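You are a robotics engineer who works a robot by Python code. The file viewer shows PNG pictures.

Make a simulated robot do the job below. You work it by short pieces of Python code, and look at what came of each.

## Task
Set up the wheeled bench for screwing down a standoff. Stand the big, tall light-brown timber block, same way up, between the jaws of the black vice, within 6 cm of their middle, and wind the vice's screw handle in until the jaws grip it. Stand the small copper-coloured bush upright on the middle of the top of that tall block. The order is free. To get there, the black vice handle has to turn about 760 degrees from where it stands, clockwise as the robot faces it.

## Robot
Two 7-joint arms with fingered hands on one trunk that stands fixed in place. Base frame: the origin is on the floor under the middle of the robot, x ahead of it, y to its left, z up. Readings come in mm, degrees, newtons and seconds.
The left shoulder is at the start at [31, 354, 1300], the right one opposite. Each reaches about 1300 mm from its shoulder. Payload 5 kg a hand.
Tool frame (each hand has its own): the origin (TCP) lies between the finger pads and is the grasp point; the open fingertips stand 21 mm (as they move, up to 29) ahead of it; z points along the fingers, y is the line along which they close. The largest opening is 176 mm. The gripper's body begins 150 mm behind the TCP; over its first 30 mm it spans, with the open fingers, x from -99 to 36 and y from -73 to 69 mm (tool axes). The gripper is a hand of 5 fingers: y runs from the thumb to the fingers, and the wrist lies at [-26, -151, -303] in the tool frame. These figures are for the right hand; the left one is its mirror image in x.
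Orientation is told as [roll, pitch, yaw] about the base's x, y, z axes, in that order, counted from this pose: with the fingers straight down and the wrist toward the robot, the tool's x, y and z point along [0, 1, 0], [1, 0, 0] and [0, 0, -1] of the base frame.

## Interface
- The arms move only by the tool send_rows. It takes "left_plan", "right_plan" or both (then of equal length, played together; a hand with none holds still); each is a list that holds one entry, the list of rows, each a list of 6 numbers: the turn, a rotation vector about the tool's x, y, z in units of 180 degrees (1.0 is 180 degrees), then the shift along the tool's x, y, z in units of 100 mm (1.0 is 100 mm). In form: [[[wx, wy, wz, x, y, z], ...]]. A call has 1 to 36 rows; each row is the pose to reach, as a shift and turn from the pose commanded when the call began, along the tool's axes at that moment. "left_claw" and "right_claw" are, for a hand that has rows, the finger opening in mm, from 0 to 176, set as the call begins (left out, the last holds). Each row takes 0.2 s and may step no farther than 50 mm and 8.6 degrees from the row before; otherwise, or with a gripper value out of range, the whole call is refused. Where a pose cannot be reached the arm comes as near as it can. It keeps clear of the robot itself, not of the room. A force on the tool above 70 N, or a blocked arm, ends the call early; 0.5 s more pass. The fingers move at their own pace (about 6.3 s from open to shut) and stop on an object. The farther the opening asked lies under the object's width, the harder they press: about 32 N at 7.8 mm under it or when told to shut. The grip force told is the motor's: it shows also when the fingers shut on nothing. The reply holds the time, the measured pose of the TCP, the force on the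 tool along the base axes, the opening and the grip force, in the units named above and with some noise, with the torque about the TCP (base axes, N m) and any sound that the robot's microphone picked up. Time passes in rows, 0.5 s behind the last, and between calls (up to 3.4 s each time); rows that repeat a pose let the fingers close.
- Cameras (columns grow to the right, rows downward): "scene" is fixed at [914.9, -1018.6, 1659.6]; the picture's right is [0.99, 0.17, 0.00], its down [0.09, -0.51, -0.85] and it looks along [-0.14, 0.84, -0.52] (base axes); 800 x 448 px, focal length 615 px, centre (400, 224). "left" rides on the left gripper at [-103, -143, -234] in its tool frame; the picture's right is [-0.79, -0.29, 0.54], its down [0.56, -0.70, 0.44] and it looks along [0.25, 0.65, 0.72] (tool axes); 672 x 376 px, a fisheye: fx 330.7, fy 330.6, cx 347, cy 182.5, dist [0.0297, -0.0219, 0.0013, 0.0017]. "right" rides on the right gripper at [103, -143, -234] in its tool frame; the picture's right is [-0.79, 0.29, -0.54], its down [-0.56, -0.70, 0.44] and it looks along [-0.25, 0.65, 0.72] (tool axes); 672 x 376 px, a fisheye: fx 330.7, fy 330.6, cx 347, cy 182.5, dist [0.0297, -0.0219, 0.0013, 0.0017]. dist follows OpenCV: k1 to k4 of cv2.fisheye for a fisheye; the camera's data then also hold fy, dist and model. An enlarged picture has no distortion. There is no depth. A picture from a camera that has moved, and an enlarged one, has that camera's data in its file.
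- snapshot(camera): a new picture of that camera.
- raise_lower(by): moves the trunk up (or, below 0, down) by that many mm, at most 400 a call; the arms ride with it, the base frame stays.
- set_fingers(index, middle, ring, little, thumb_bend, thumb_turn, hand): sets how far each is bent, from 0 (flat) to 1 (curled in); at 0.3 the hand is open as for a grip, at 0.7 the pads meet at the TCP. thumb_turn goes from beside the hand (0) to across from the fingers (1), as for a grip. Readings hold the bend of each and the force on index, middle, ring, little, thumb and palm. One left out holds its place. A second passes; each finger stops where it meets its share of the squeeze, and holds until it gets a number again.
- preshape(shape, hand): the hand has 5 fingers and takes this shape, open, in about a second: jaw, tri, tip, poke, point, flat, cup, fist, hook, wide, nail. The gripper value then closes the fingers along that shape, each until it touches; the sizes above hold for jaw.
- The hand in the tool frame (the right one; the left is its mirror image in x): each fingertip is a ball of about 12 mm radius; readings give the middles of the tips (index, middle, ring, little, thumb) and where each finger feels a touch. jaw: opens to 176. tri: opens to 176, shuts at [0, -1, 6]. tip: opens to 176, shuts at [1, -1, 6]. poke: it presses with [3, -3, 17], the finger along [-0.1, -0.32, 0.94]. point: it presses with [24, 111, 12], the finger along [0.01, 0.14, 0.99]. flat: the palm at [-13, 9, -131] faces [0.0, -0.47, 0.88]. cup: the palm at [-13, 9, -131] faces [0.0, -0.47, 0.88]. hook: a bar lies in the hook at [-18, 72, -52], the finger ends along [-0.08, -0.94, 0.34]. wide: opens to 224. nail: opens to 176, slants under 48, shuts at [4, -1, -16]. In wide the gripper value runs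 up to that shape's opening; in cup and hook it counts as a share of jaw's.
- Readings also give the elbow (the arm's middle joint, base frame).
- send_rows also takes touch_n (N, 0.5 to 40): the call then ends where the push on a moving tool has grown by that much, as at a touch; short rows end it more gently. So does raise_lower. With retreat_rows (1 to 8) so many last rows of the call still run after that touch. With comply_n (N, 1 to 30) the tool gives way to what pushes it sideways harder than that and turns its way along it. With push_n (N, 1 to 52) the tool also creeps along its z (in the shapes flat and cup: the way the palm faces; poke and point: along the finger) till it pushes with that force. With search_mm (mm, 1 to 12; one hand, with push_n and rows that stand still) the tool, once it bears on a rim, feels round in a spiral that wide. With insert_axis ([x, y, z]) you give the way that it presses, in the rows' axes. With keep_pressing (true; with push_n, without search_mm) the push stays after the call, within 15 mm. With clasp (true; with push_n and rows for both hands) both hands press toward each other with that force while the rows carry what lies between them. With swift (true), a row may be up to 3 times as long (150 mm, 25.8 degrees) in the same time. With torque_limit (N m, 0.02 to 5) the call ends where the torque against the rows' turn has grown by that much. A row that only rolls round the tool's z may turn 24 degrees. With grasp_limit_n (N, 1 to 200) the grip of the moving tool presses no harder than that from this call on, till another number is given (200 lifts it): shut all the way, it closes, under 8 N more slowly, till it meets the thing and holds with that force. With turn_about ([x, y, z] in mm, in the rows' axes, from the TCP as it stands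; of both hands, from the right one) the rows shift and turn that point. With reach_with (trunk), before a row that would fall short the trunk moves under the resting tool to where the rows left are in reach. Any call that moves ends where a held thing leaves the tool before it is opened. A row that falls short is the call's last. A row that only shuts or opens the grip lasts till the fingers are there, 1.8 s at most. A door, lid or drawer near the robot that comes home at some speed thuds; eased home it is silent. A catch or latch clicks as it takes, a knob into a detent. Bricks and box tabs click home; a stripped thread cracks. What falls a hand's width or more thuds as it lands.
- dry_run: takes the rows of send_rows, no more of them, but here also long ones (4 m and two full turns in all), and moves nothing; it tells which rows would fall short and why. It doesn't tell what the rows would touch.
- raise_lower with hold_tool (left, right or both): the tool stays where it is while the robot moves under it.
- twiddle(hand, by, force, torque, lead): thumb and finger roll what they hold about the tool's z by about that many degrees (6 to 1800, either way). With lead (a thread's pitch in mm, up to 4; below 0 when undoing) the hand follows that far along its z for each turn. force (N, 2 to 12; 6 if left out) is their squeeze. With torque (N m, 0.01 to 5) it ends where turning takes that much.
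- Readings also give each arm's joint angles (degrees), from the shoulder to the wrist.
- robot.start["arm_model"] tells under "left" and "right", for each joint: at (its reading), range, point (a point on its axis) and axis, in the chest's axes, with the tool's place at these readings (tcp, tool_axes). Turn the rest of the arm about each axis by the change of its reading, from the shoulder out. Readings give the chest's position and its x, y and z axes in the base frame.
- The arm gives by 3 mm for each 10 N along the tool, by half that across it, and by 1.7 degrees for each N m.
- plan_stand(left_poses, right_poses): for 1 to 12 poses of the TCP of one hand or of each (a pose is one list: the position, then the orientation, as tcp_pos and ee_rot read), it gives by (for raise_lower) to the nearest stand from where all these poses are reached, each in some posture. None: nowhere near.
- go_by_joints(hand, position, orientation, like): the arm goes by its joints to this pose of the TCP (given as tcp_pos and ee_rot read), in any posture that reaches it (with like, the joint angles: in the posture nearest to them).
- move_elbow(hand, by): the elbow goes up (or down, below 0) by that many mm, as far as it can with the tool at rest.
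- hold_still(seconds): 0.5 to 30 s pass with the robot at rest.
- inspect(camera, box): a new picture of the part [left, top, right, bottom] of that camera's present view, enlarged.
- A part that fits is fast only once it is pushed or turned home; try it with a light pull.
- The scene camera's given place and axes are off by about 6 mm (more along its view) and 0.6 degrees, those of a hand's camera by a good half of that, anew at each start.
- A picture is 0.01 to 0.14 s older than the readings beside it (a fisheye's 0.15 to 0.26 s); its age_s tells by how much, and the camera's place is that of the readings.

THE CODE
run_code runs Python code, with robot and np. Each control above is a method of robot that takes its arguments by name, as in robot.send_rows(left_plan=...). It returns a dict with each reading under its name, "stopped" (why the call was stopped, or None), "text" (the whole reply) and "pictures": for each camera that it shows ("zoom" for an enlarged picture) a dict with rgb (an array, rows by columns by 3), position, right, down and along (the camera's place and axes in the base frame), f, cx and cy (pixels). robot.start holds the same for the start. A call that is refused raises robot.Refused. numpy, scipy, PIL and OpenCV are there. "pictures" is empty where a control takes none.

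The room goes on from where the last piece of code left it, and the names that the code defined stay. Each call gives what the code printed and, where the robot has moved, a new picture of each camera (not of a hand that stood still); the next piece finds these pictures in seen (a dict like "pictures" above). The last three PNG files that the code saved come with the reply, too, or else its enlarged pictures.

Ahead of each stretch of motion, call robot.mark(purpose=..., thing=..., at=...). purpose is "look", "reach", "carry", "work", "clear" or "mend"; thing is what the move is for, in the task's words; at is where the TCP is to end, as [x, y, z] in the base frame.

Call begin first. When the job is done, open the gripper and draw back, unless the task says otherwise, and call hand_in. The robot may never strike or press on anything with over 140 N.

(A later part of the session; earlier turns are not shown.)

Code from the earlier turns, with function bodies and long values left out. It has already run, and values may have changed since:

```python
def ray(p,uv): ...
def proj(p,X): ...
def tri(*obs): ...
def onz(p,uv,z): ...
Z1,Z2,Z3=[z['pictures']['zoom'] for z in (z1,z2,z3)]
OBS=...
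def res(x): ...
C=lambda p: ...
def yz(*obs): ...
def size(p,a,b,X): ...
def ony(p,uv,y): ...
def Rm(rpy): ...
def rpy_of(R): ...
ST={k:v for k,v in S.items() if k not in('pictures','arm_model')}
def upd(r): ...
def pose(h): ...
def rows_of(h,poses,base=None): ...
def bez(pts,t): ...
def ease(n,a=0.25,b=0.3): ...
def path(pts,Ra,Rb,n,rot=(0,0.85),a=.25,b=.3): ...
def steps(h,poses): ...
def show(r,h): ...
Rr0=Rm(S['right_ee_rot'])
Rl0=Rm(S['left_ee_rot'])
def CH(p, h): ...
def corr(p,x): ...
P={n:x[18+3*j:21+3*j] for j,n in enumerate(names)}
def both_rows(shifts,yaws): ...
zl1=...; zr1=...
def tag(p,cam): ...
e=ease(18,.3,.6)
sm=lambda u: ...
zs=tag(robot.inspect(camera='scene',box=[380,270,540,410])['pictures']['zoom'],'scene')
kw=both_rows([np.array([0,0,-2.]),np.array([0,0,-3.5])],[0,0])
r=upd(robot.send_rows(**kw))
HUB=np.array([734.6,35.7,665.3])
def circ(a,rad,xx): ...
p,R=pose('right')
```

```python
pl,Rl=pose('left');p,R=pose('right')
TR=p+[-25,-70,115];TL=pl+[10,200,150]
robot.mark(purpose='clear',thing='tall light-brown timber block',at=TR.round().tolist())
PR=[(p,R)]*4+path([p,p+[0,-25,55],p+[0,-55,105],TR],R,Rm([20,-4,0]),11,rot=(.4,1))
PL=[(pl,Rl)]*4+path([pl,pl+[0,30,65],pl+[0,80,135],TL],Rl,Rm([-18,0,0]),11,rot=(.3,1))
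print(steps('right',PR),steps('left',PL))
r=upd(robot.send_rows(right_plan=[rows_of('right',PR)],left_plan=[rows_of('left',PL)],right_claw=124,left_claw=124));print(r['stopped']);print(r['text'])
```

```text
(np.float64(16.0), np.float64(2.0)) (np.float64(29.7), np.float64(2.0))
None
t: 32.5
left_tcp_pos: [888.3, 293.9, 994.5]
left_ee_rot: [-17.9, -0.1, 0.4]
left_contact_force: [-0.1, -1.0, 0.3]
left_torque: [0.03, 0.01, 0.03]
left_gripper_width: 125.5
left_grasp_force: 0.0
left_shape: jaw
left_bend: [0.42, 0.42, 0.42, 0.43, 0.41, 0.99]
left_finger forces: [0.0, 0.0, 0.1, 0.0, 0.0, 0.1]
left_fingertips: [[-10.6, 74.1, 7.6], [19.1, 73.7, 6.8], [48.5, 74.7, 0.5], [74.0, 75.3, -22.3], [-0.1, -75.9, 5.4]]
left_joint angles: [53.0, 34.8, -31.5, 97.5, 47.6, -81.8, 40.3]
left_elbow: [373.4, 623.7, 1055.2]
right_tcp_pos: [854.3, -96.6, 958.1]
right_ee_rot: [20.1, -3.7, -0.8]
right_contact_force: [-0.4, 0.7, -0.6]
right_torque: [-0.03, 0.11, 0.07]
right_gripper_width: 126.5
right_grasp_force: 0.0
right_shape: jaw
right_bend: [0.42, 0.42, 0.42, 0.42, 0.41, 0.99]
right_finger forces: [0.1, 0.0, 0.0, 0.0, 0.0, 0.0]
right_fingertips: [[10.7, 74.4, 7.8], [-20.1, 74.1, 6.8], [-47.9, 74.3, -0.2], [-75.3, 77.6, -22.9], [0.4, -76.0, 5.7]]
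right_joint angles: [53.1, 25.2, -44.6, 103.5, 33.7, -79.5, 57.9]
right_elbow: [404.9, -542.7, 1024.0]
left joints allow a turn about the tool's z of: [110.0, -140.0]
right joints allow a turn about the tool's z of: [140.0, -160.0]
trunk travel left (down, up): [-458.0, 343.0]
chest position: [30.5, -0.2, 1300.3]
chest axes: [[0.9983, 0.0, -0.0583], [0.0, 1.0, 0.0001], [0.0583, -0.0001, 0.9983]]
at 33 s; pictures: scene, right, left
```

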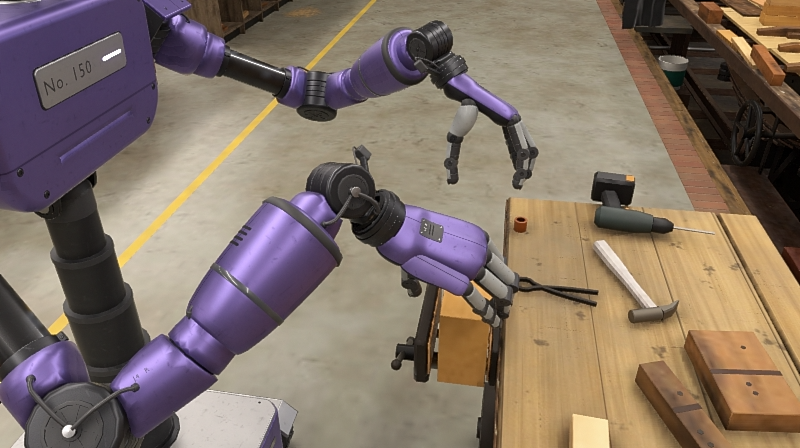

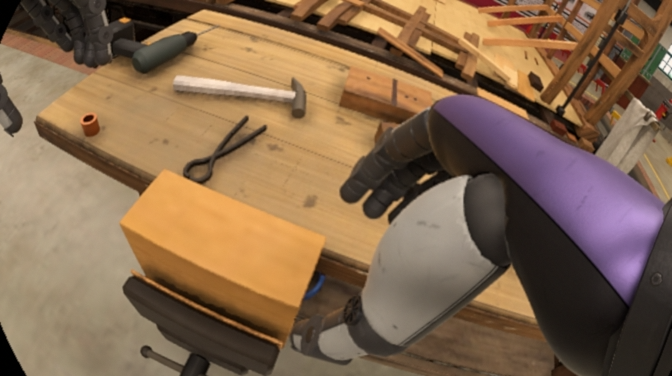

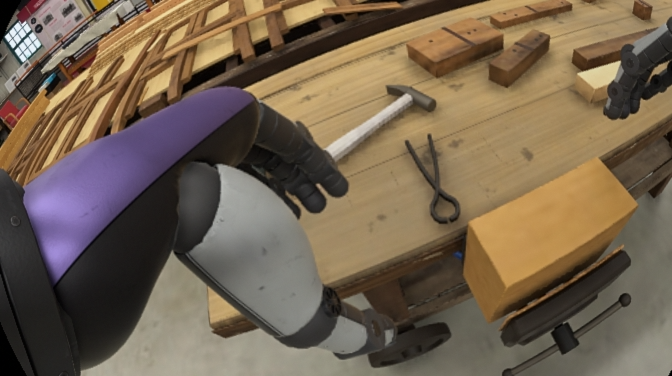

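```python
p,R=pose('right');Rc=Rm([0,-25,3]);tip=np.array([26,186,-40.])
T0=circ(52,95,680)-Rc@tip
PR=path([p,p+[-150,-5,0],np.array([T0[0]-10,-85,930]),T0+[-10,0,130],T0],R,Rc,17,rot=(0,.9))
prox=np.array([[10,75,8],[-48,75,0],[-75,77,-22],[10,100,-30],[-75,100,-55],[0,-76,5],[20,100,-70],[-50,100,-30]])
boxes=[((828,-80,700),(926,150,880)),((768,-76,650),(809,146,800)),((716,-82,590),(748,153,738))]
def clr(poses):
    return min(np.linalg.norm(np.maximum(0,np.maximum(np.array(a)-q,q-np.array(b)))) for pp,RR_ in poses for q in (pp+prox@RR_.T) for a,b in boxes)
print(T0,steps('right',PR),clr(PR))
t=robot.dry_run(right_plan=[rows_of('right',PR)])['text'];print(t)
if t.startswith('every row') and clr(PR)>45:
    robot.mark(purpose='reach',thing='black vice handle',at=T0.round().tolist())
    r=upd(robot.send_rows(right_plan=[rows_of('right',PR)]));print(r['stopped'])
    if not r['stopped']:
        r=upd(robot.set_fingers(index=0.0,middle=0.9,ring=0.9,little=0.9,hand='right'))
    show(r,'right')
```

```text
[529.90007338 -56.68992498 625.30171343] (np.float64(40.7), np.float64(2.3)) 77.63378832314108
every row is in reach
right fingertips at the last pose, as now bent (base frame): [[599.0, -44.0, 650.0], [600.0, -74.0, 650.0], [600.0, -102.0, 657.0], [594.0, -129.0, 679.0], [463.0, -62.0, 588.0]]
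None
stopped None
t: 38.1
right_tcp_pos: [528.6, -57.7, 624.8]
right_ee_rot: [-0.3, -24.5, 3.3]
right_contact_force: [-0.2, -0.3, 0.2]
right_mean force: [0.07, -0.21, 0.0]
right_torque: [0.03, 0.0, 0.0]
right_gripper_width: 183.3
right_grasp_force: 0.2
right_shape: fingers
right_bend: [0.23, 0.67, 0.67, 0.6, 0.42, 0.99]
right_finger forces: [0.0, 0.1, 0.0, 0.0, 0.1, 0.0]
right_fingertips: [[16.0, 122.6, -3.8], [-17.6, 25.7, -1.7], [-49.1, 26.5, -6.5], [-78.7, 32.2, -16.4], [0.4, -76.8, 5.9]]
right_joint angles: [23.1, 27.8, -84.0, 116.1, -38.9, -82.5, 85.3]
right_elbow: [194.6, -553.4, 870.7]
trunk travel left (down, up): [-458.0, 343.0]
chest position: [30.2, 0.0, 1300.6]
chest axes: [[0.9983, 0.0, -0.058], [0.0, 1.0, 0.0], [0.058, 0.0, 0.9983]]
at 38 s; pictures: scene, right
```

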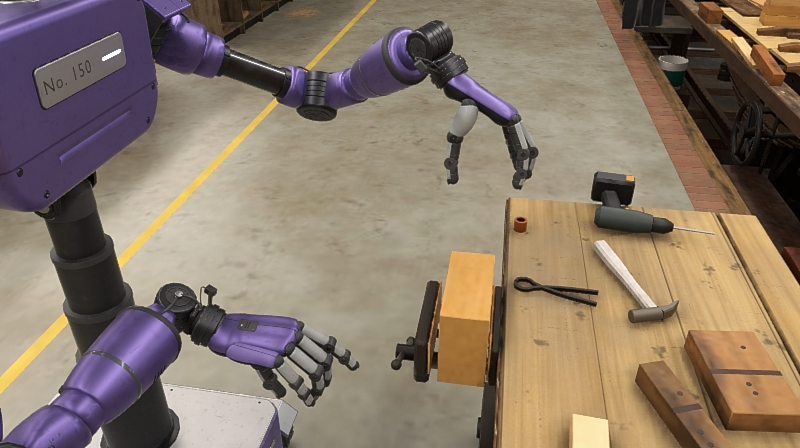

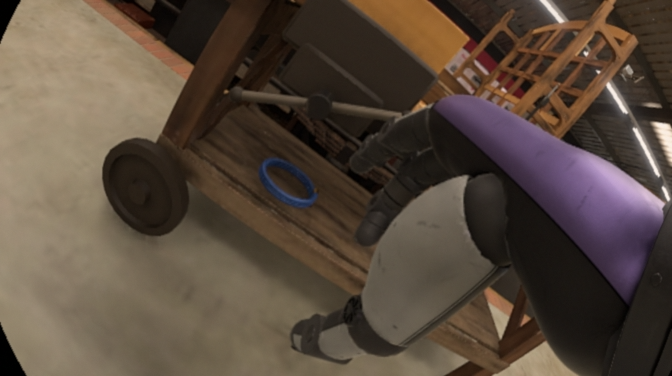

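```python
zs=tag(robot.inspect(camera='scene',box=[240,295,450,420])['pictures']['zoom'],'scene')
p,R=pose('right')
print(proj(C(zs),p+np.array(ST['right_fingertips'])@R.T).round(),(p+np.array(ST['right_fingertips'])@R.T).round())
zr1=tag(robot.inspect(camera='right',box=[210,20,450,220])['pictures']['zoom'],'right')
print(proj(C(zr1),[P['ball+'],[716,35.7,665.3],p+R@ST['right_fingertips'][0]]).round())
```

```text
[[439. 249.]
 [294. 327.]
 [280. 359.]
 [268. 383.]
 [170. 350.]] [[ 638.  -35.  679.]
 [ 552.  -74.  637.]
 [ 553. -105.  642.]
 [ 555. -135.  653.]
 [ 461.  -61.  588.]]
[[ 99. 286.]
 [314. 329.]
 [432. 444.]]
at 38 s; pictures: 068_zoom.png, 069_zoom.png
```

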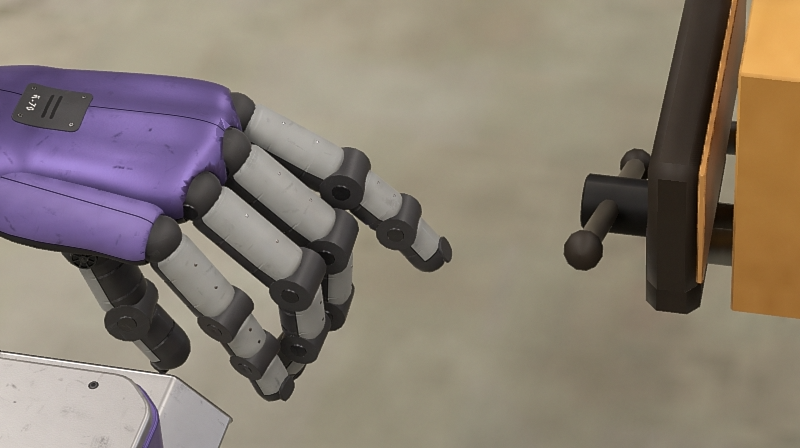

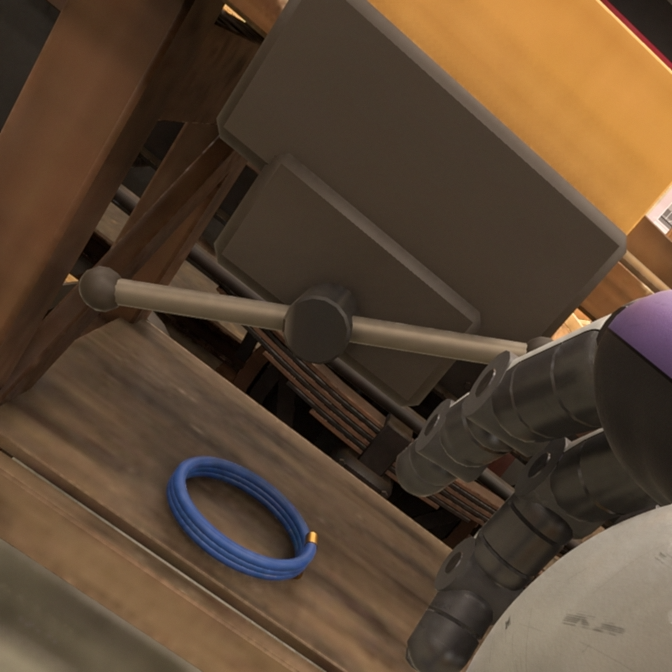

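```python
p,R=pose('right')
PR=path([p,p+[22,0,0]],R,R,6)
r=upd(robot.send_rows(right_plan=[rows_of('right',PR)]));show(r,'right')
zs=tag(robot.inspect(camera='scene',box=[240,295,450,420])['pictures']['zoom'],'scene')
p,R=pose('right')
print(proj(C(zs),p+np.array(ST['right_fingertips'])@R.T).round(),(p+np.array(ST['right_fingertips'])@R.T).round())
```

```text
stopped None
t: 39.8
right_tcp_pos: [552.0, -59.1, 626.0]
right_ee_rot: [-0.3, -24.5, 3.3]
right_contact_force: [1.0, -0.3, 0.7]
right_torque: [0.01, -0.03, 0.03]
right_gripper_width: 234.4
right_grasp_force: 0.0
right_shape: fingers
right_bend: [0.0, 0.86, 0.84, 0.76, 0.49, 0.98]
right_finger forces: [0.0, 0.0, 0.1, 0.0, 0.0, 0.0]
right_fingertips: [[21.3, 168.0, -42.4], [-17.0, -26.8, -53.0], [-42.4, -29.9, -51.7], [-63.9, -10.1, -31.7], [-0.1, -75.8, 6.1]]
right_joint angles: [24.6, 27.7, -83.0, 114.9, -36.9, -81.3, 85.1]
right_elbow: [210.6, -555.3, 877.1]
right joints allow a turn about the tool's z of: [110.0, -120.0]
trunk travel left (down, up): [-458.0, 343.0]
chest position: [30.2, -0.1, 1300.4]
chest axes: [[0.9983, 0.0, -0.0581], [0.0, 1.0, 0.0], [0.0581, 0.0, 0.9983]]
[[514. 185.]
 [217. 293.]
 [203. 326.]
 [238. 367.]
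 [205. 356.]] [[ 686.  -30.  734.]
 [ 507.  -78.  663.]
 [ 506. -104.  661.]
 [ 533. -124.  651.]
 [ 486.  -63.  589.]]
at 40 s; pictures: scene, right, 071_zoom.png
```

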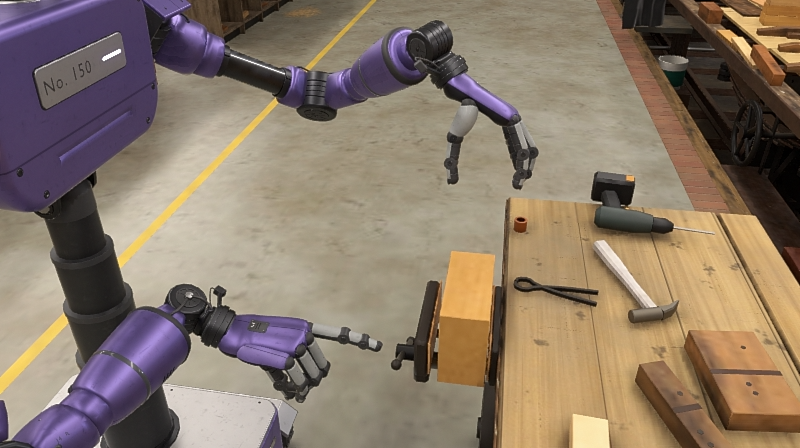

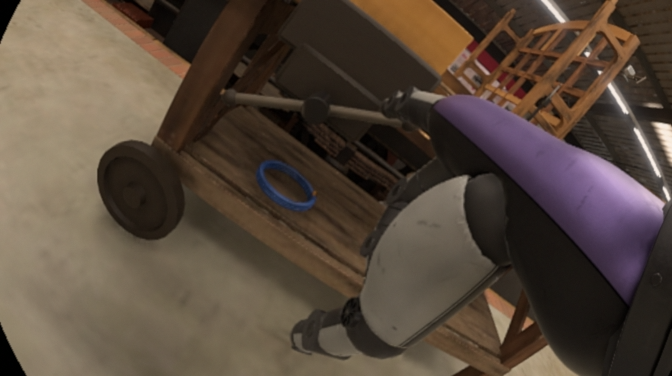

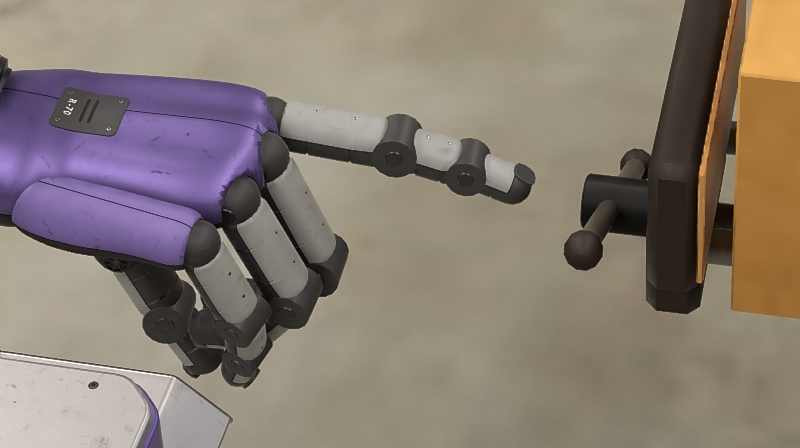

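```python
tip=np.array([21.3,168.0,-42.4]);LEAD=11.1;A0=41.3;RAD=90
def crank_pose(a,dx=13): return (circ(a,RAD,HUB[0]+dx+LEAD*max(0,A0-a)/360)-Rc@tip,Rc)
p,R=pose('right')
q=crank_pose(50)[0]
PR=path([p,p+[25,q[1]-p[1],q[2]-p[2]+2],q],R,Rc,4,a=.5,b=.3)
robot.mark(purpose='work',thing='black vice handle',at=crank_pose(-60)[0].round().tolist())
PR+=[crank_pose(50-110*u) for u in ease(13,.5,.25)]
print(steps('right',PR))
r=upd(robot.send_rows(right_plan=[rows_of('right',PR)]));show(r,'right');CMD=PR[-1]
zs=tag(robot.inspect(camera='scene',box=[340,300,500,420])['pictures']['zoom'],'scene')
zl1=tag(robot.inspect(camera='left',box=[490,240,660,376])['pictures']['zoom'],'left')
p,R=pose('right');print(CMD[0],p+R@ST['right_fingertips'][0],CMD[0]+Rc@tip)
```

```text
(np.float64(21.8), np.float64(0.2))
stopped None
t: 43.7
right_tcp_pos: [618.0, -37.1, 477.3]
right_ee_rot: [0.6, -25.3, 2.3]
right_contact_force: [0.8, -2.4, -0.2]
right_torque: [0.34, 0.07, -0.36]
right_gripper_width: 243.9
right_grasp_force: 1.5
right_shape: fingers
right_bend: [0.0, 0.9, 0.9, 0.85, 0.49, 0.98]
right_finger forces: [2.6, 0.0, 0.0, 0.0, 0.0, 0.0]
right_fingertips: [[22.0, 174.6, -52.0], [-16.6, -24.6, -67.9], [-42.2, -28.5, -78.1], [-60.0, -27.2, -65.7], [-0.1, -75.8, 6.1]]
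right_touch: [[31.9, 164.9, -56.7], -, -, -, -]
right_joint angles: [24.9, 20.0, -83.3, 88.9, -41.6, -67.3, 98.3]
right_elbow: [218.0, -492.7, 857.1]
right joints allow a turn about the tool's z of: [120.0, -120.0]
trunk travel left (down, up): [-458.0, 343.0]
chest position: [30.2, -0.1, 1300.2]
chest axes: [[0.9983, 0.0, -0.0582], [0.0, 1.0, 0.0], [0.0582, 0.0, 0.9983]]
[617.68158786 -37.60165777 477.93039552] [752.5627844  -10.22384174 599.13467968] [750.72341667  -9.3        587.35771366]
at 44 s; pictures: scene, right, 074_zoom.png, 075_zoom.png
```

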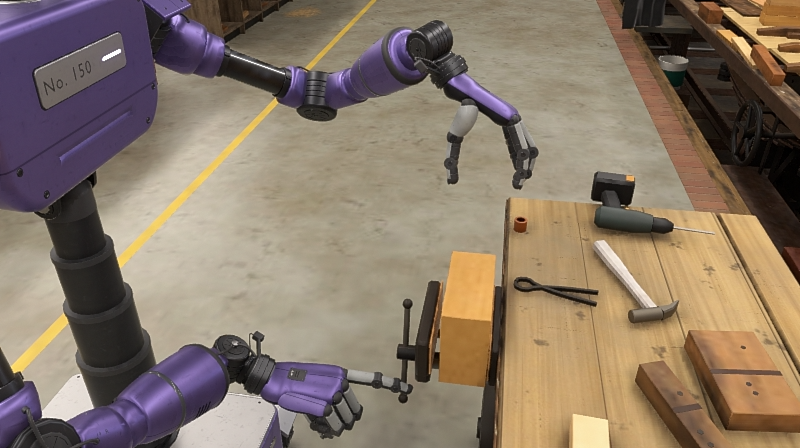

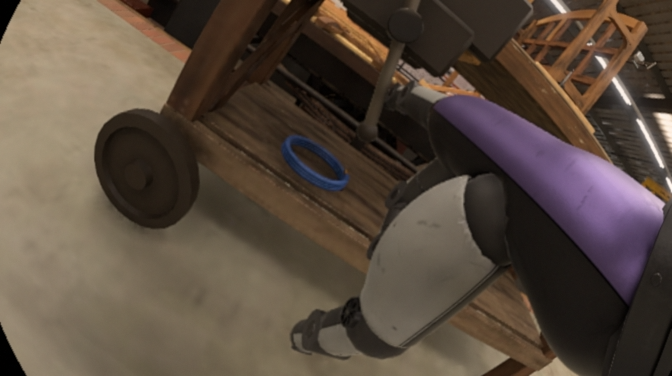

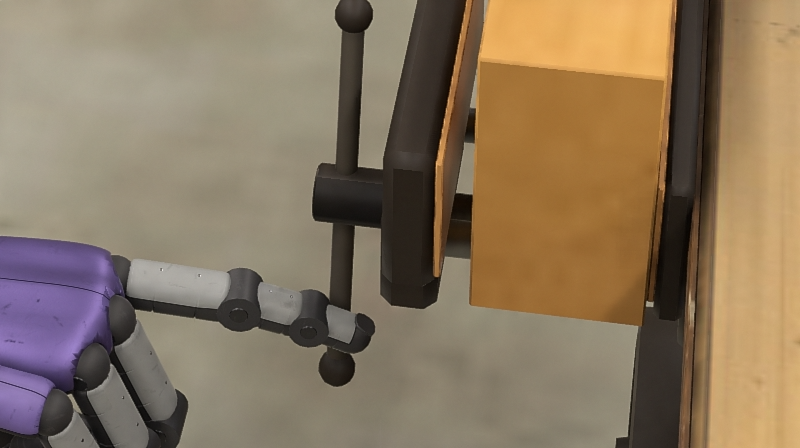

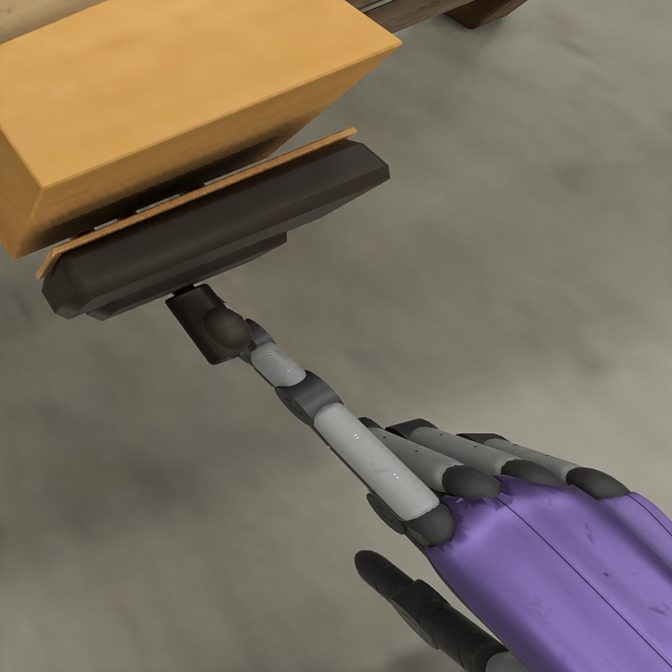

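```python
print('pad',ony(zs,(440,163),-75),'block',ony(zs,(470,305),-79),ony(zs,(642,325),-79),'ball',tri((C(zs),(354,15)),(C(zl1),(227,327))))
tip_old=tip.copy();tip=np.array([22.3,174.6,-52.0])
e=ease(34,.12,.12);PR=[]
for i,u in enumerate(e):
    q,_=crank_pose(-60-540*u);PR.append((q+Rc@(tip-tip_old)*(1-sm((i+1)/5)),Rc))
rows=rows_of('right',PR,CMD)
t=robot.dry_run(right_plan=[rows])['text'];print(t,steps('right',PR))
if t.startswith('every row'):
    robot.mark(purpose='work',thing='black vice handle',at=PR[-1][0].round().tolist())
    r=upd(robot.send_rows(right_plan=[rows]));show(r,'right');CMD=PR[-1]
    zs=tag(robot.inspect(camera='scene',box=[340,300,500,420])['pictures']['zoom'],'scene')
    zl1=tag(robot.inspect(camera='left',box=[490,240,660,376])['pictures']['zoom'],'left')
    p,R=pose('right');print(CMD[0],p+R@ST['right_fingertips'][0],CMD[0]+Rc@tip)
```

```text
pad [808.6 -75.  800.4] block [827.9 -79.  700.3] [924.4 -79.  700.4] ball (array([737.2,  72.1, 777.5]), [0.8, 0.8])
every row is in reach
right fingertips at the last pose, as now bent (base frame): [[761.0, 85.0, 727.0], [581.0, 34.0, 673.0], [574.0, 7.0, 680.0], [580.0, -10.0, 674.0], [566.0, 49.0, 584.0]] (np.float64(27.2), np.float64(0.8))
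stopped None
t: 51.4
right_tcp_pos: [631.5, 53.0, 621.8]
right_ee_rot: [-0.1, -25.3, 3.6]
right_contact_force: [-0.6, 2.4, -0.9]
right_torque: [-0.24, -0.09, 0.23]
right_gripper_width: 237.7
right_grasp_force: 0.5
right_shape: fingers
right_bend: [0.0, 0.9, 0.9, 0.9, 0.49, 0.98]
right_finger forces: [2.2, 0.0, 0.0, 0.1, 0.0, 0.0]
right_fingertips: [[19.8, 170.0, -46.5], [-16.6, -24.6, -67.9], [-42.4, -30.6, -76.0], [-60.4, -26.4, -86.4], [-0.1, -75.8, 6.1]]
right_touch: [[8.8, 160.9, -62.2], -, -, -, -]
right_joint angles: [28.0, 13.8, -78.9, 100.1, -34.2, -77.6, 81.5]
right_elbow: [250.8, -438.5, 859.4]
right joints allow a turn about the tool's z of: [80.0, -110.0]
trunk travel left (down, up): [-458.0, 343.0]
chest position: [30.2, 0.1, 1300.2]
chest axes: [[0.9983, 0.0, -0.0581], [0.0, 1.0, -0.0001], [0.0581, 0.0001, 0.9983]]
[632.46206519  51.29899235 622.32513291] [763.82424901  81.24557214 736.45936847] [767.37341667  80.7        743.24228634]
at 52 s; pictures: scene, right, 079_zoom.png, 080_zoom.png
```

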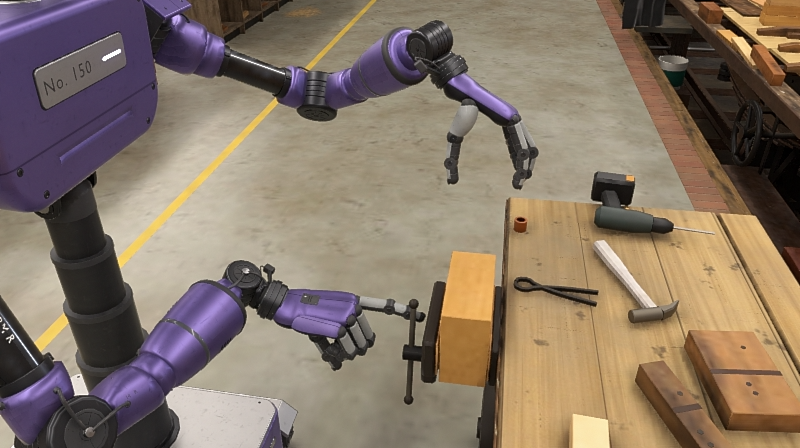

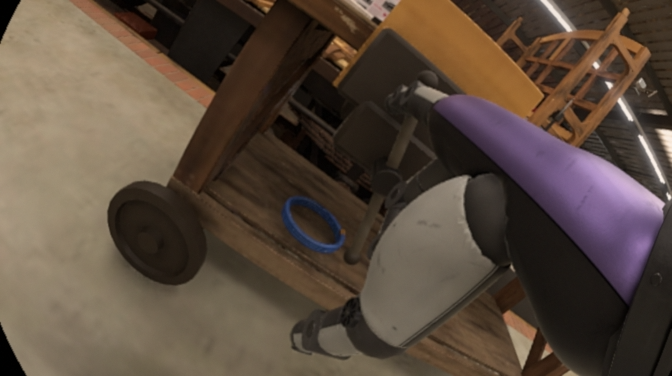

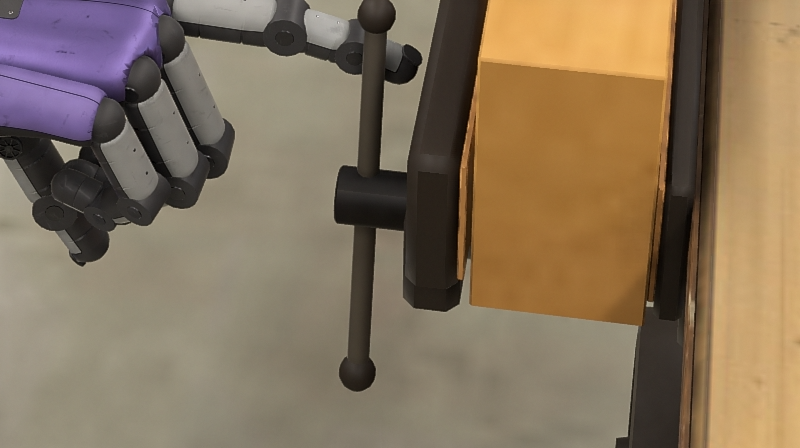

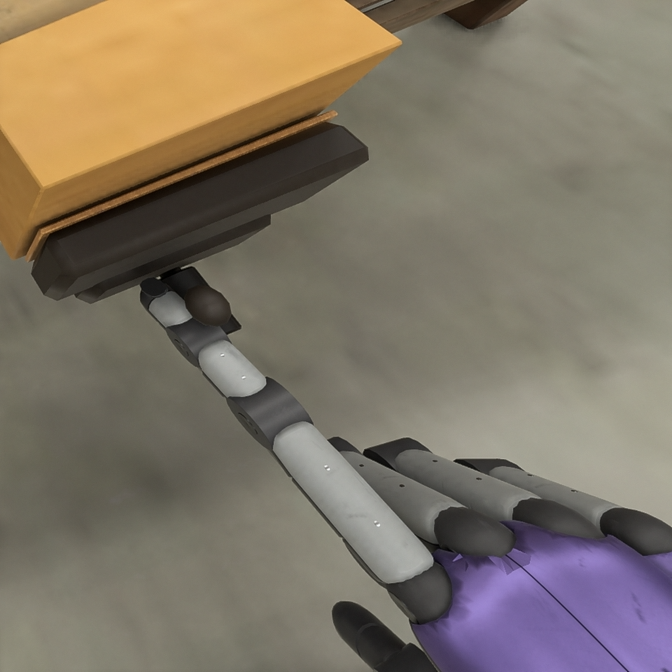

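```python
b=tri((C(zs),(376,15)),(C(zl1),(207,305)));print('ball',b,np.degrees(np.arctan2(b[0][2]-HUB[2],HUB[1]-b[0][1])))
print('pad',ony(zs,(464,167),-75),ony(zs,(464,279),-75),'block',ony(zs,(470,305),-79),ony(zs,(642,325),-79),'fixed',ony(zs,(648,300),-75),'jaw outer',ony(zs,(405,270),-68))
zs=tag(robot.inspect(camera='scene',box=[400,320,520,390])['pictures']['zoom'],'scene')
```

```text
ball (array([750.6,  73.9, 777.7]), [0.6, 0.6]) 108.77072205656656
pad [821.8 -75.  799.4] [823.7 -75.  715.8] block [827.9 -79.  700.3] [924.4 -79.  700.4] fixed [926.6 -75.  716. ] jaw outer [789.3 -68.  710.5]
at 52 s; pictures: 082_zoom.png
```

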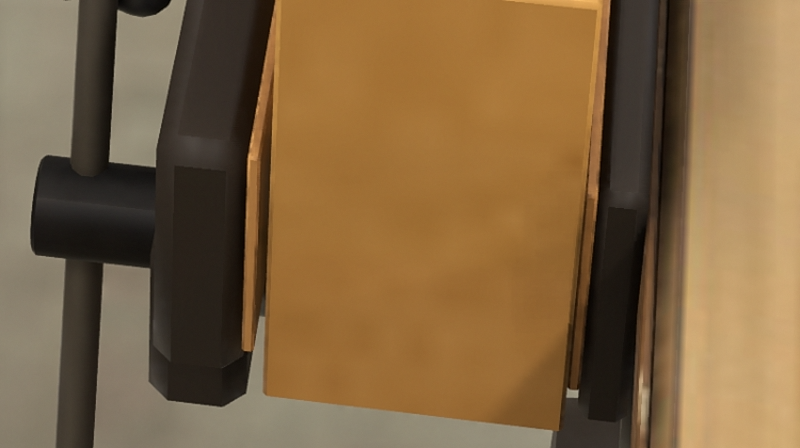

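```python
print('pad',ony(zs,(252,351),-75),'block',ony(zs,(263,395),-78),ony(zs,(563,430),-78),'fixed',ony(zs,(569,388),-75))
LEAD=9.0
PR=[crank_pose(-600-105*u,16.8-2.3*u) for u in ease(9,.3,.4)]
robot.mark(purpose='work',thing='black vice handle',at=crank_pose(-740,14.5)[0].round().tolist())
r=upd(robot.send_rows(right_plan=[rows_of('right',PR,CMD)]));CMD=PR[-1]
print(r['stopped'],r['right_contact_force'],r['right_finger forces'],r['right_fingertips'][0],r['right_touch'])
if not r['stopped'] and r['right_finger forces'][0]<5:
    PR=[crank_pose(-705-3*(i+1),14.5) for i in range(30)]
    r=upd(robot.send_rows(right_plan=[rows_of('right',PR,CMD)],touch_n=7));show(r,'right');CMD=PR[-1]
zs=tag(robot.inspect(camera='scene',box=[380,310,520,410])['pictures']['zoom'],'scene')
zl1=tag(robot.inspect(camera='left',box=[490,240,660,376])['pictures']['zoom'],'left')
p,R=pose('right');ang=lambda q:np.degrees(np.arctan2(q[2]-HUB[2],HUB[1]-q[1]))
print(CMD[0],p+R@ST['right_fingertips'][0],ang(p+R@ST['right_fingertips'][0]),ang(p+Rc@tip))
```

```text
pad [823.1 -75.  715.4] block [827.5 -78.  699.1] [925.8 -78.  699.2] fixed [926.5 -75.  715.3]
Traceback (most recent call last):
  File "code30", line 7, in <module>
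    print(r['stopped'],r['right_contact_force'],r['right_finger forces'],r['right_fingertips'][0],r['right_touch'])
                                                                                                  ~^^^^^^^^^^^^^^^
KeyError: 'right_touch'
at 55 s; pictures: scene, right
```

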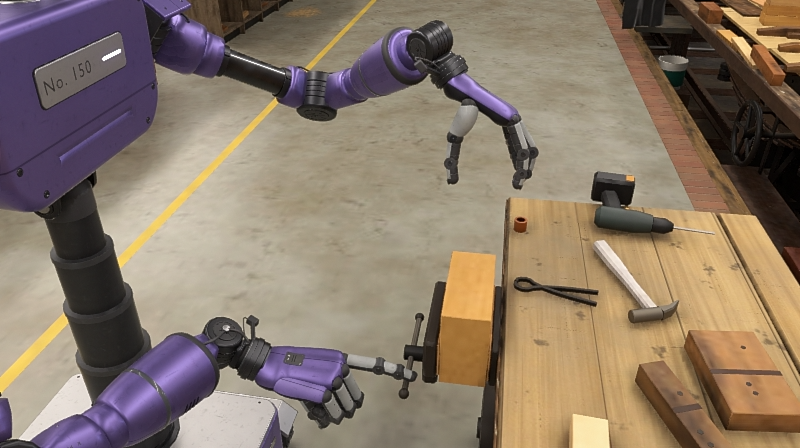

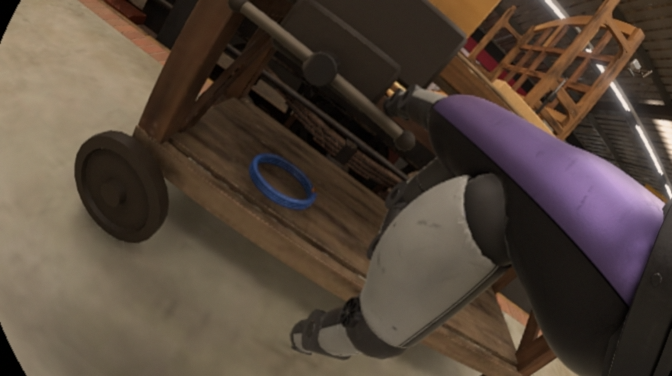

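```python
show(r,'right')
zs=tag(robot.inspect(camera='scene',box=[380,305,520,405])['pictures']['zoom'],'scene')
zl1=tag(robot.inspect(camera='left',box=[490,240,660,376])['pictures']['zoom'],'left')
zr1=tag(robot.inspect(camera='right',box=[270,20,450,180])['pictures']['zoom'],'right')
p,R=pose('right');ang=lambda q:np.degrees(np.arctan2(q[2]-HUB[2],HUB[1]-q[1]))
print(CMD[0],p+R@ST['right_fingertips'][0],ang(p+R@ST['right_fingertips'][0]),ang(p+Rc@tip))
```

```text
stopped None
t: 54.5
right_tcp_pos: [632.2, -78.2, 568.4]
right_ee_rot: [0.2, -25.1, 3.0]
right_contact_force: [0.3, 0.0, -1.1]
right_torque: [-0.03, 0.01, 0.0]
right_gripper_width: 235.3
right_grasp_force: 0.1
right_shape: fingers
right_bend: [0.0, 0.9, 0.9, 0.9, 0.49, 0.98]
right_finger forces: [0.0, 0.0, 0.0, 0.0, 0.0, 0.1]
right_fingertips: [[19.6, 169.1, -42.9], [-16.6, -24.6, -67.9], [-42.4, -30.6, -76.0], [-60.4, -26.4, -86.4], [-0.1, -75.8, 6.1]]
right_joint angles: [25.1, 27.0, -77.9, 103.1, -36.1, -69.3, 88.3]
right_elbow: [216.7, -547.4, 874.9]
right joints allow a turn about the tool's z of: [120.0, -110.0]
trunk travel left (down, up): [-458.0, 343.0]
chest position: [30.2, 0.0, 1300.5]
chest axes: [[0.9983, 0.0, -0.058], [0.0, 1.0, 0.0], [0.058, 0.0, 0.9983]]
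[632.84614853 -80.63433201 567.67656063] [765.90179387 -51.71616194 679.04274327] 8.934375348702245 15.86674319687066
at 55 s; pictures: 085_zoom.png, 086_zoom.png, 087_zoom.png
```

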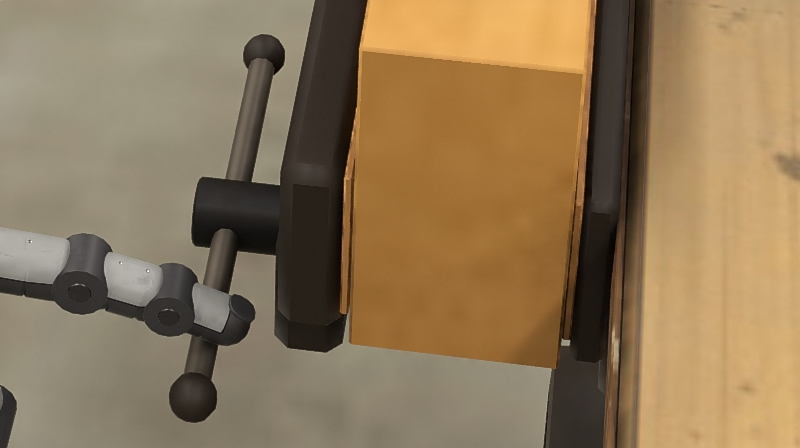

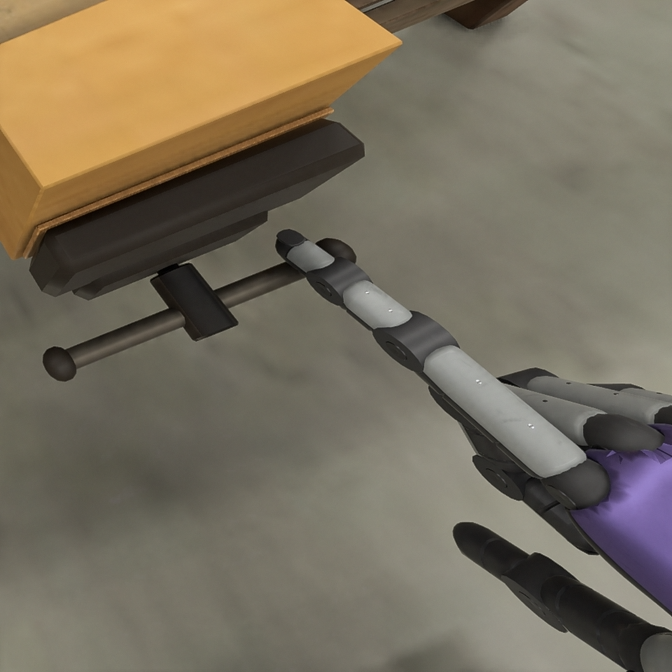

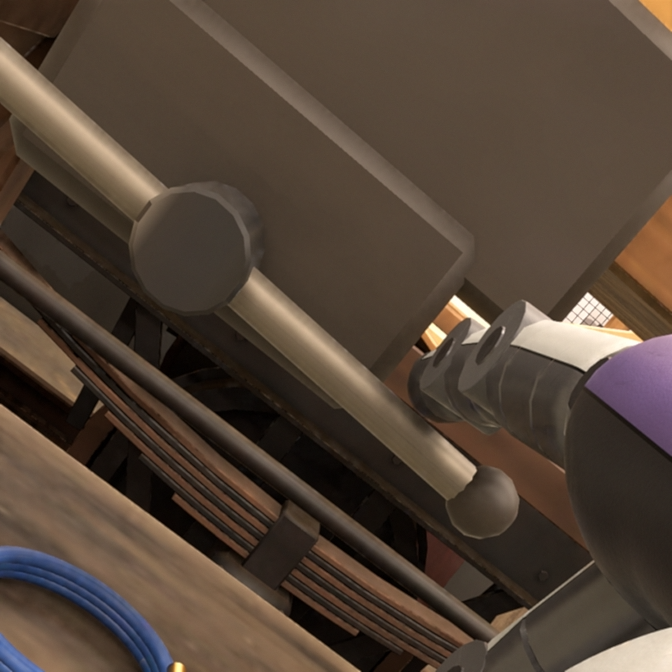

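```python
b=tri((C(zs),(192,397)),(C(zr1),(482,501)));print('ball',b,ang(b[0]))
print('pad',ony(zs,(347,313),-75),'block',ony(zs,(349,343),-78),ony(zs,(557,368),-78),'fixed',ony(zs,(562,338),-75))
tip=np.array([21,171,-46.]);q=CMD[0]+Rc@tip;a_now=ang(q)-720;print(q,a_now)
RAD=88
PR=[crank_pose(a_now-3*(i+1),14) for i in range(30)]
r=upd(robot.send_rows(right_plan=[rows_of('right',PR,CMD)],touch_n=8));show(r,'right');CMD=PR[-1]
zs=tag(robot.inspect(camera='scene',box=[380,305,520,405])['pictures']['zoom'],'scene')
zl1=tag(robot.inspect(camera='left',box=[490,240,660,376])['pictures']['zoom'],'left')
zr1=tag(robot.inspect(camera='right',box=[270,20,450,180])['pictures']['zoom'],'right')
p,R=pose('right')
print(CMD[0],p+R@ST['right_fingertips'][0],ang(p+R@ST['right_fingertips'][0]),ang(p+Rc@tip))
```

```text
ball (array([753.4, -83.9, 657.8]), [0.2, 0.2]) -3.58826416078364
pad [825.8 -75.  715.8] block [827.5 -78.  699.6] [924.9 -78.  699.2] fixed [926.  -75.  715.7]
[767.09953461 -52.56959092 681.63444159] -709.515915371563
stopped stopped in row 17 (right hand): the force on the tool changed by as much as was asked; the commanded pose now lies on the row's line, as far along as the tool got
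t: 58.3
right_tcp_pos: [634.5, -65.8, 508.2]
right_ee_rot: [1.4, -26.6, 1.3]
right_contact_force: [1.7, -0.8, 4.0]
right_torque: [0.22, -0.35, -0.32]
right_gripper_width: 233.8
right_grasp_force: 2.1
right_shape: fingers
right_bend: [0.0, 0.9, 0.9, 0.9, 0.49, 0.98]
right_finger forces: [4.3, 0.0, 0.0, 0.0, 0.1, 0.0]
right_fingertips: [[21.1, 167.2, -41.8], [-16.6, -24.6, -67.9], [-42.4, -30.6, -76.0], [-60.4, -26.4, -86.4], [-0.1, -75.8, 6.1]]
right_touch: [[27.4, 158.0, -39.6], -, -, -, -]
right_joint angles: [22.8, 23.2, -78.2, 93.3, -42.6, -65.3, 95.6]
right_elbow: [200.8, -516.2, 860.5]
right joints allow a turn about the tool's z of: [120.0, -120.0]
trunk travel left (down, up): [-459.0, 342.0]
chest position: [30.2, 0.1, 1300.7]
chest axes: [[0.9983, 0.0, -0.058], [0.0, 1.0, -0.0001], [0.058, 0.0001, 0.9983]]
stopped in row 17 (right hand): the force on the tool changed by as much as was asked; the commanded pose now lies on the row's line, as far along as the tool got
[635.3670118   -8.37743178 464.8112359 ] [764.572022   -42.77064872 620.89076304] -29.507012925217722 -30.433600293443174
at 58 s; pictures: scene, right, 089_zoom.png, 090_zoom.png, 091_zoom.png
```

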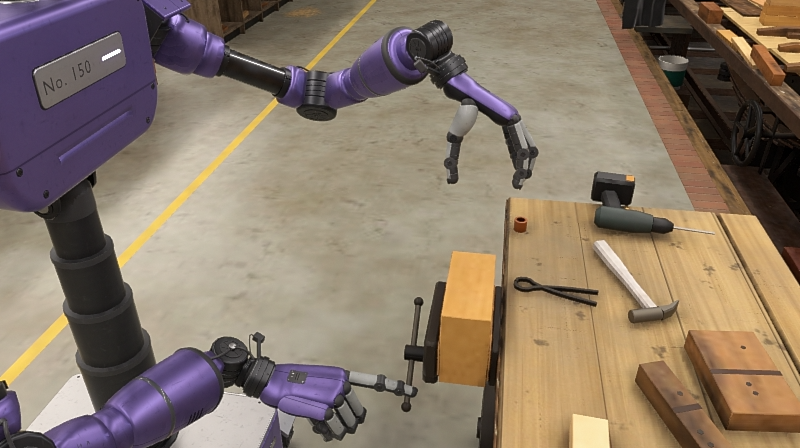

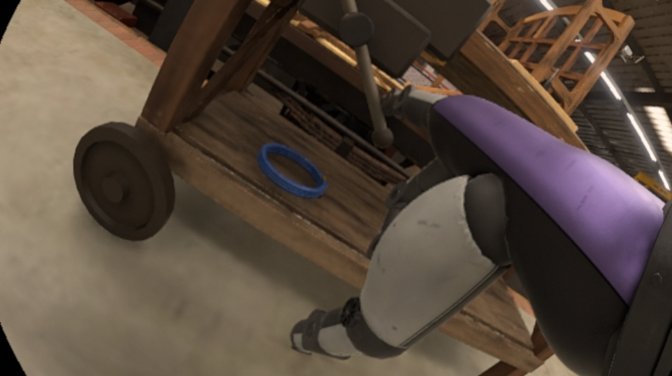

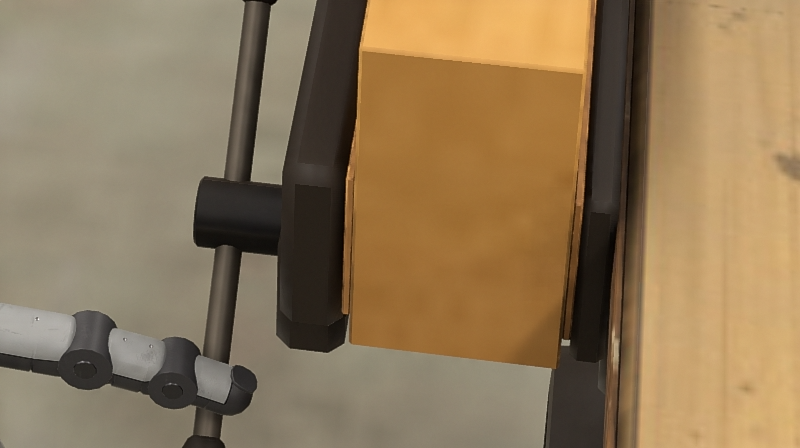

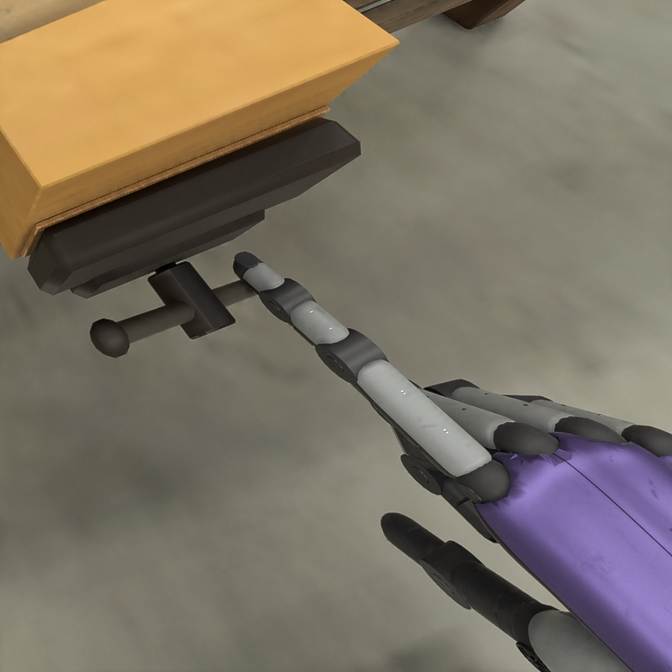

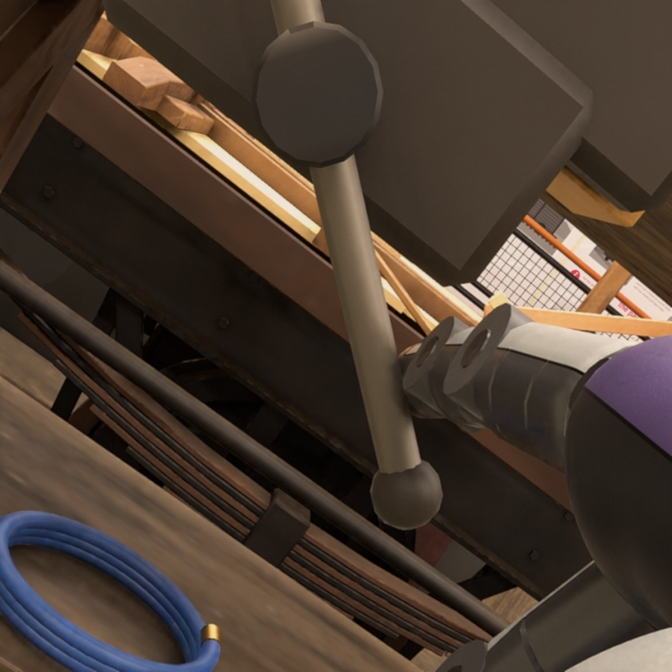

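```python
def onx(p,uv,xx):
    o,d=ray(C(p),uv);return (o+d*(xx-o[0])/d[0]).round(1)
print('bar before',ang(onx(zr1,(406,494),754.4)))
a_now=-750.4;base=crank_pose(a_now,14);print(base[0],pose('right')[0])
PR=[crank_pose(a_now-2*(i+1),14+min(2,i*.5)) for i in range(20)]
r=upd(robot.send_rows(right_plan=[rows_of('right',PR,base)],touch_n=10));show(r,'right')
zs=tag(robot.inspect(camera='scene',box=[400,320,520,390])['pictures']['zoom'],'scene')
zl1=tag(robot.inspect(camera='left',box=[490,240,660,376])['pictures']['zoom'],'left')
zr1=tag(robot.inspect(camera='right',box=[270,20,450,180])['pictures']['zoom'],'right')
p,R=pose('right')
print(p+R@ST['right_fingertips'][0],ang(p+R@ST['right_fingertips'][0]),ang(p+Rc@tip))
```

```text
bar before -40.669230141594745
[634.13911392 -68.26594398 506.8111478 ] [634.5 -65.8 508.2]
stopped stopped in row 5 (right hand): the force on the tool changed by as much as was asked; the commanded pose now lies on the row's line, as far along as the tool got
t: 59.9
right_tcp_pos: [638.9, -62.7, 504.0]
right_ee_rot: [2.8, -27.4, -0.2]
right_contact_force: [1.0, -0.7, 4.8]
right_torque: [0.25, -0.44, -0.27]
right_gripper_width: 231.9
right_grasp_force: 2.1
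right_shape: fingers
right_bend: [0.02, 0.9, 0.9, 0.9, 0.49, 0.98]
right_finger forces: [4.8, 0.0, 0.0, 0.1, 0.0, 0.0]
right_fingertips: [[17.2, 166.2, -40.2], [-16.6, -24.6, -67.9], [-42.4, -30.6, -76.0], [-60.4, -26.4, -86.4], [-0.1, -75.8, 6.1]]
right_touch: [[23.8, 153.9, -39.9], -, -, -, -]
right_joint angles: [22.2, 22.4, -77.5, 91.7, -44.4, -64.6, 97.9]
right_elbow: [199.2, -510.0, 856.0]
right joints allow a turn about the tool's z of: [120.0, -120.0]
trunk travel left (down, up): [-459.0, 342.0]
chest position: [30.4, 0.7, 1300.9]
chest axes: [[0.9983, 0.0, -0.0579], [0.0, 1.0, -0.0001], [0.0579, 0.0001, 0.9983]]
stopped in row 5 (right hand): the force on the tool changed by as much as was asked; the commanded pose now lies on the row's line, as far along as the tool got
[767.64263361 -47.93360088 616.87873027] -30.069514905619027 -33.94419215024079
at 60 s; pictures: scene, right, 094_zoom.png, 095_zoom.png, 096_zoom.png
```

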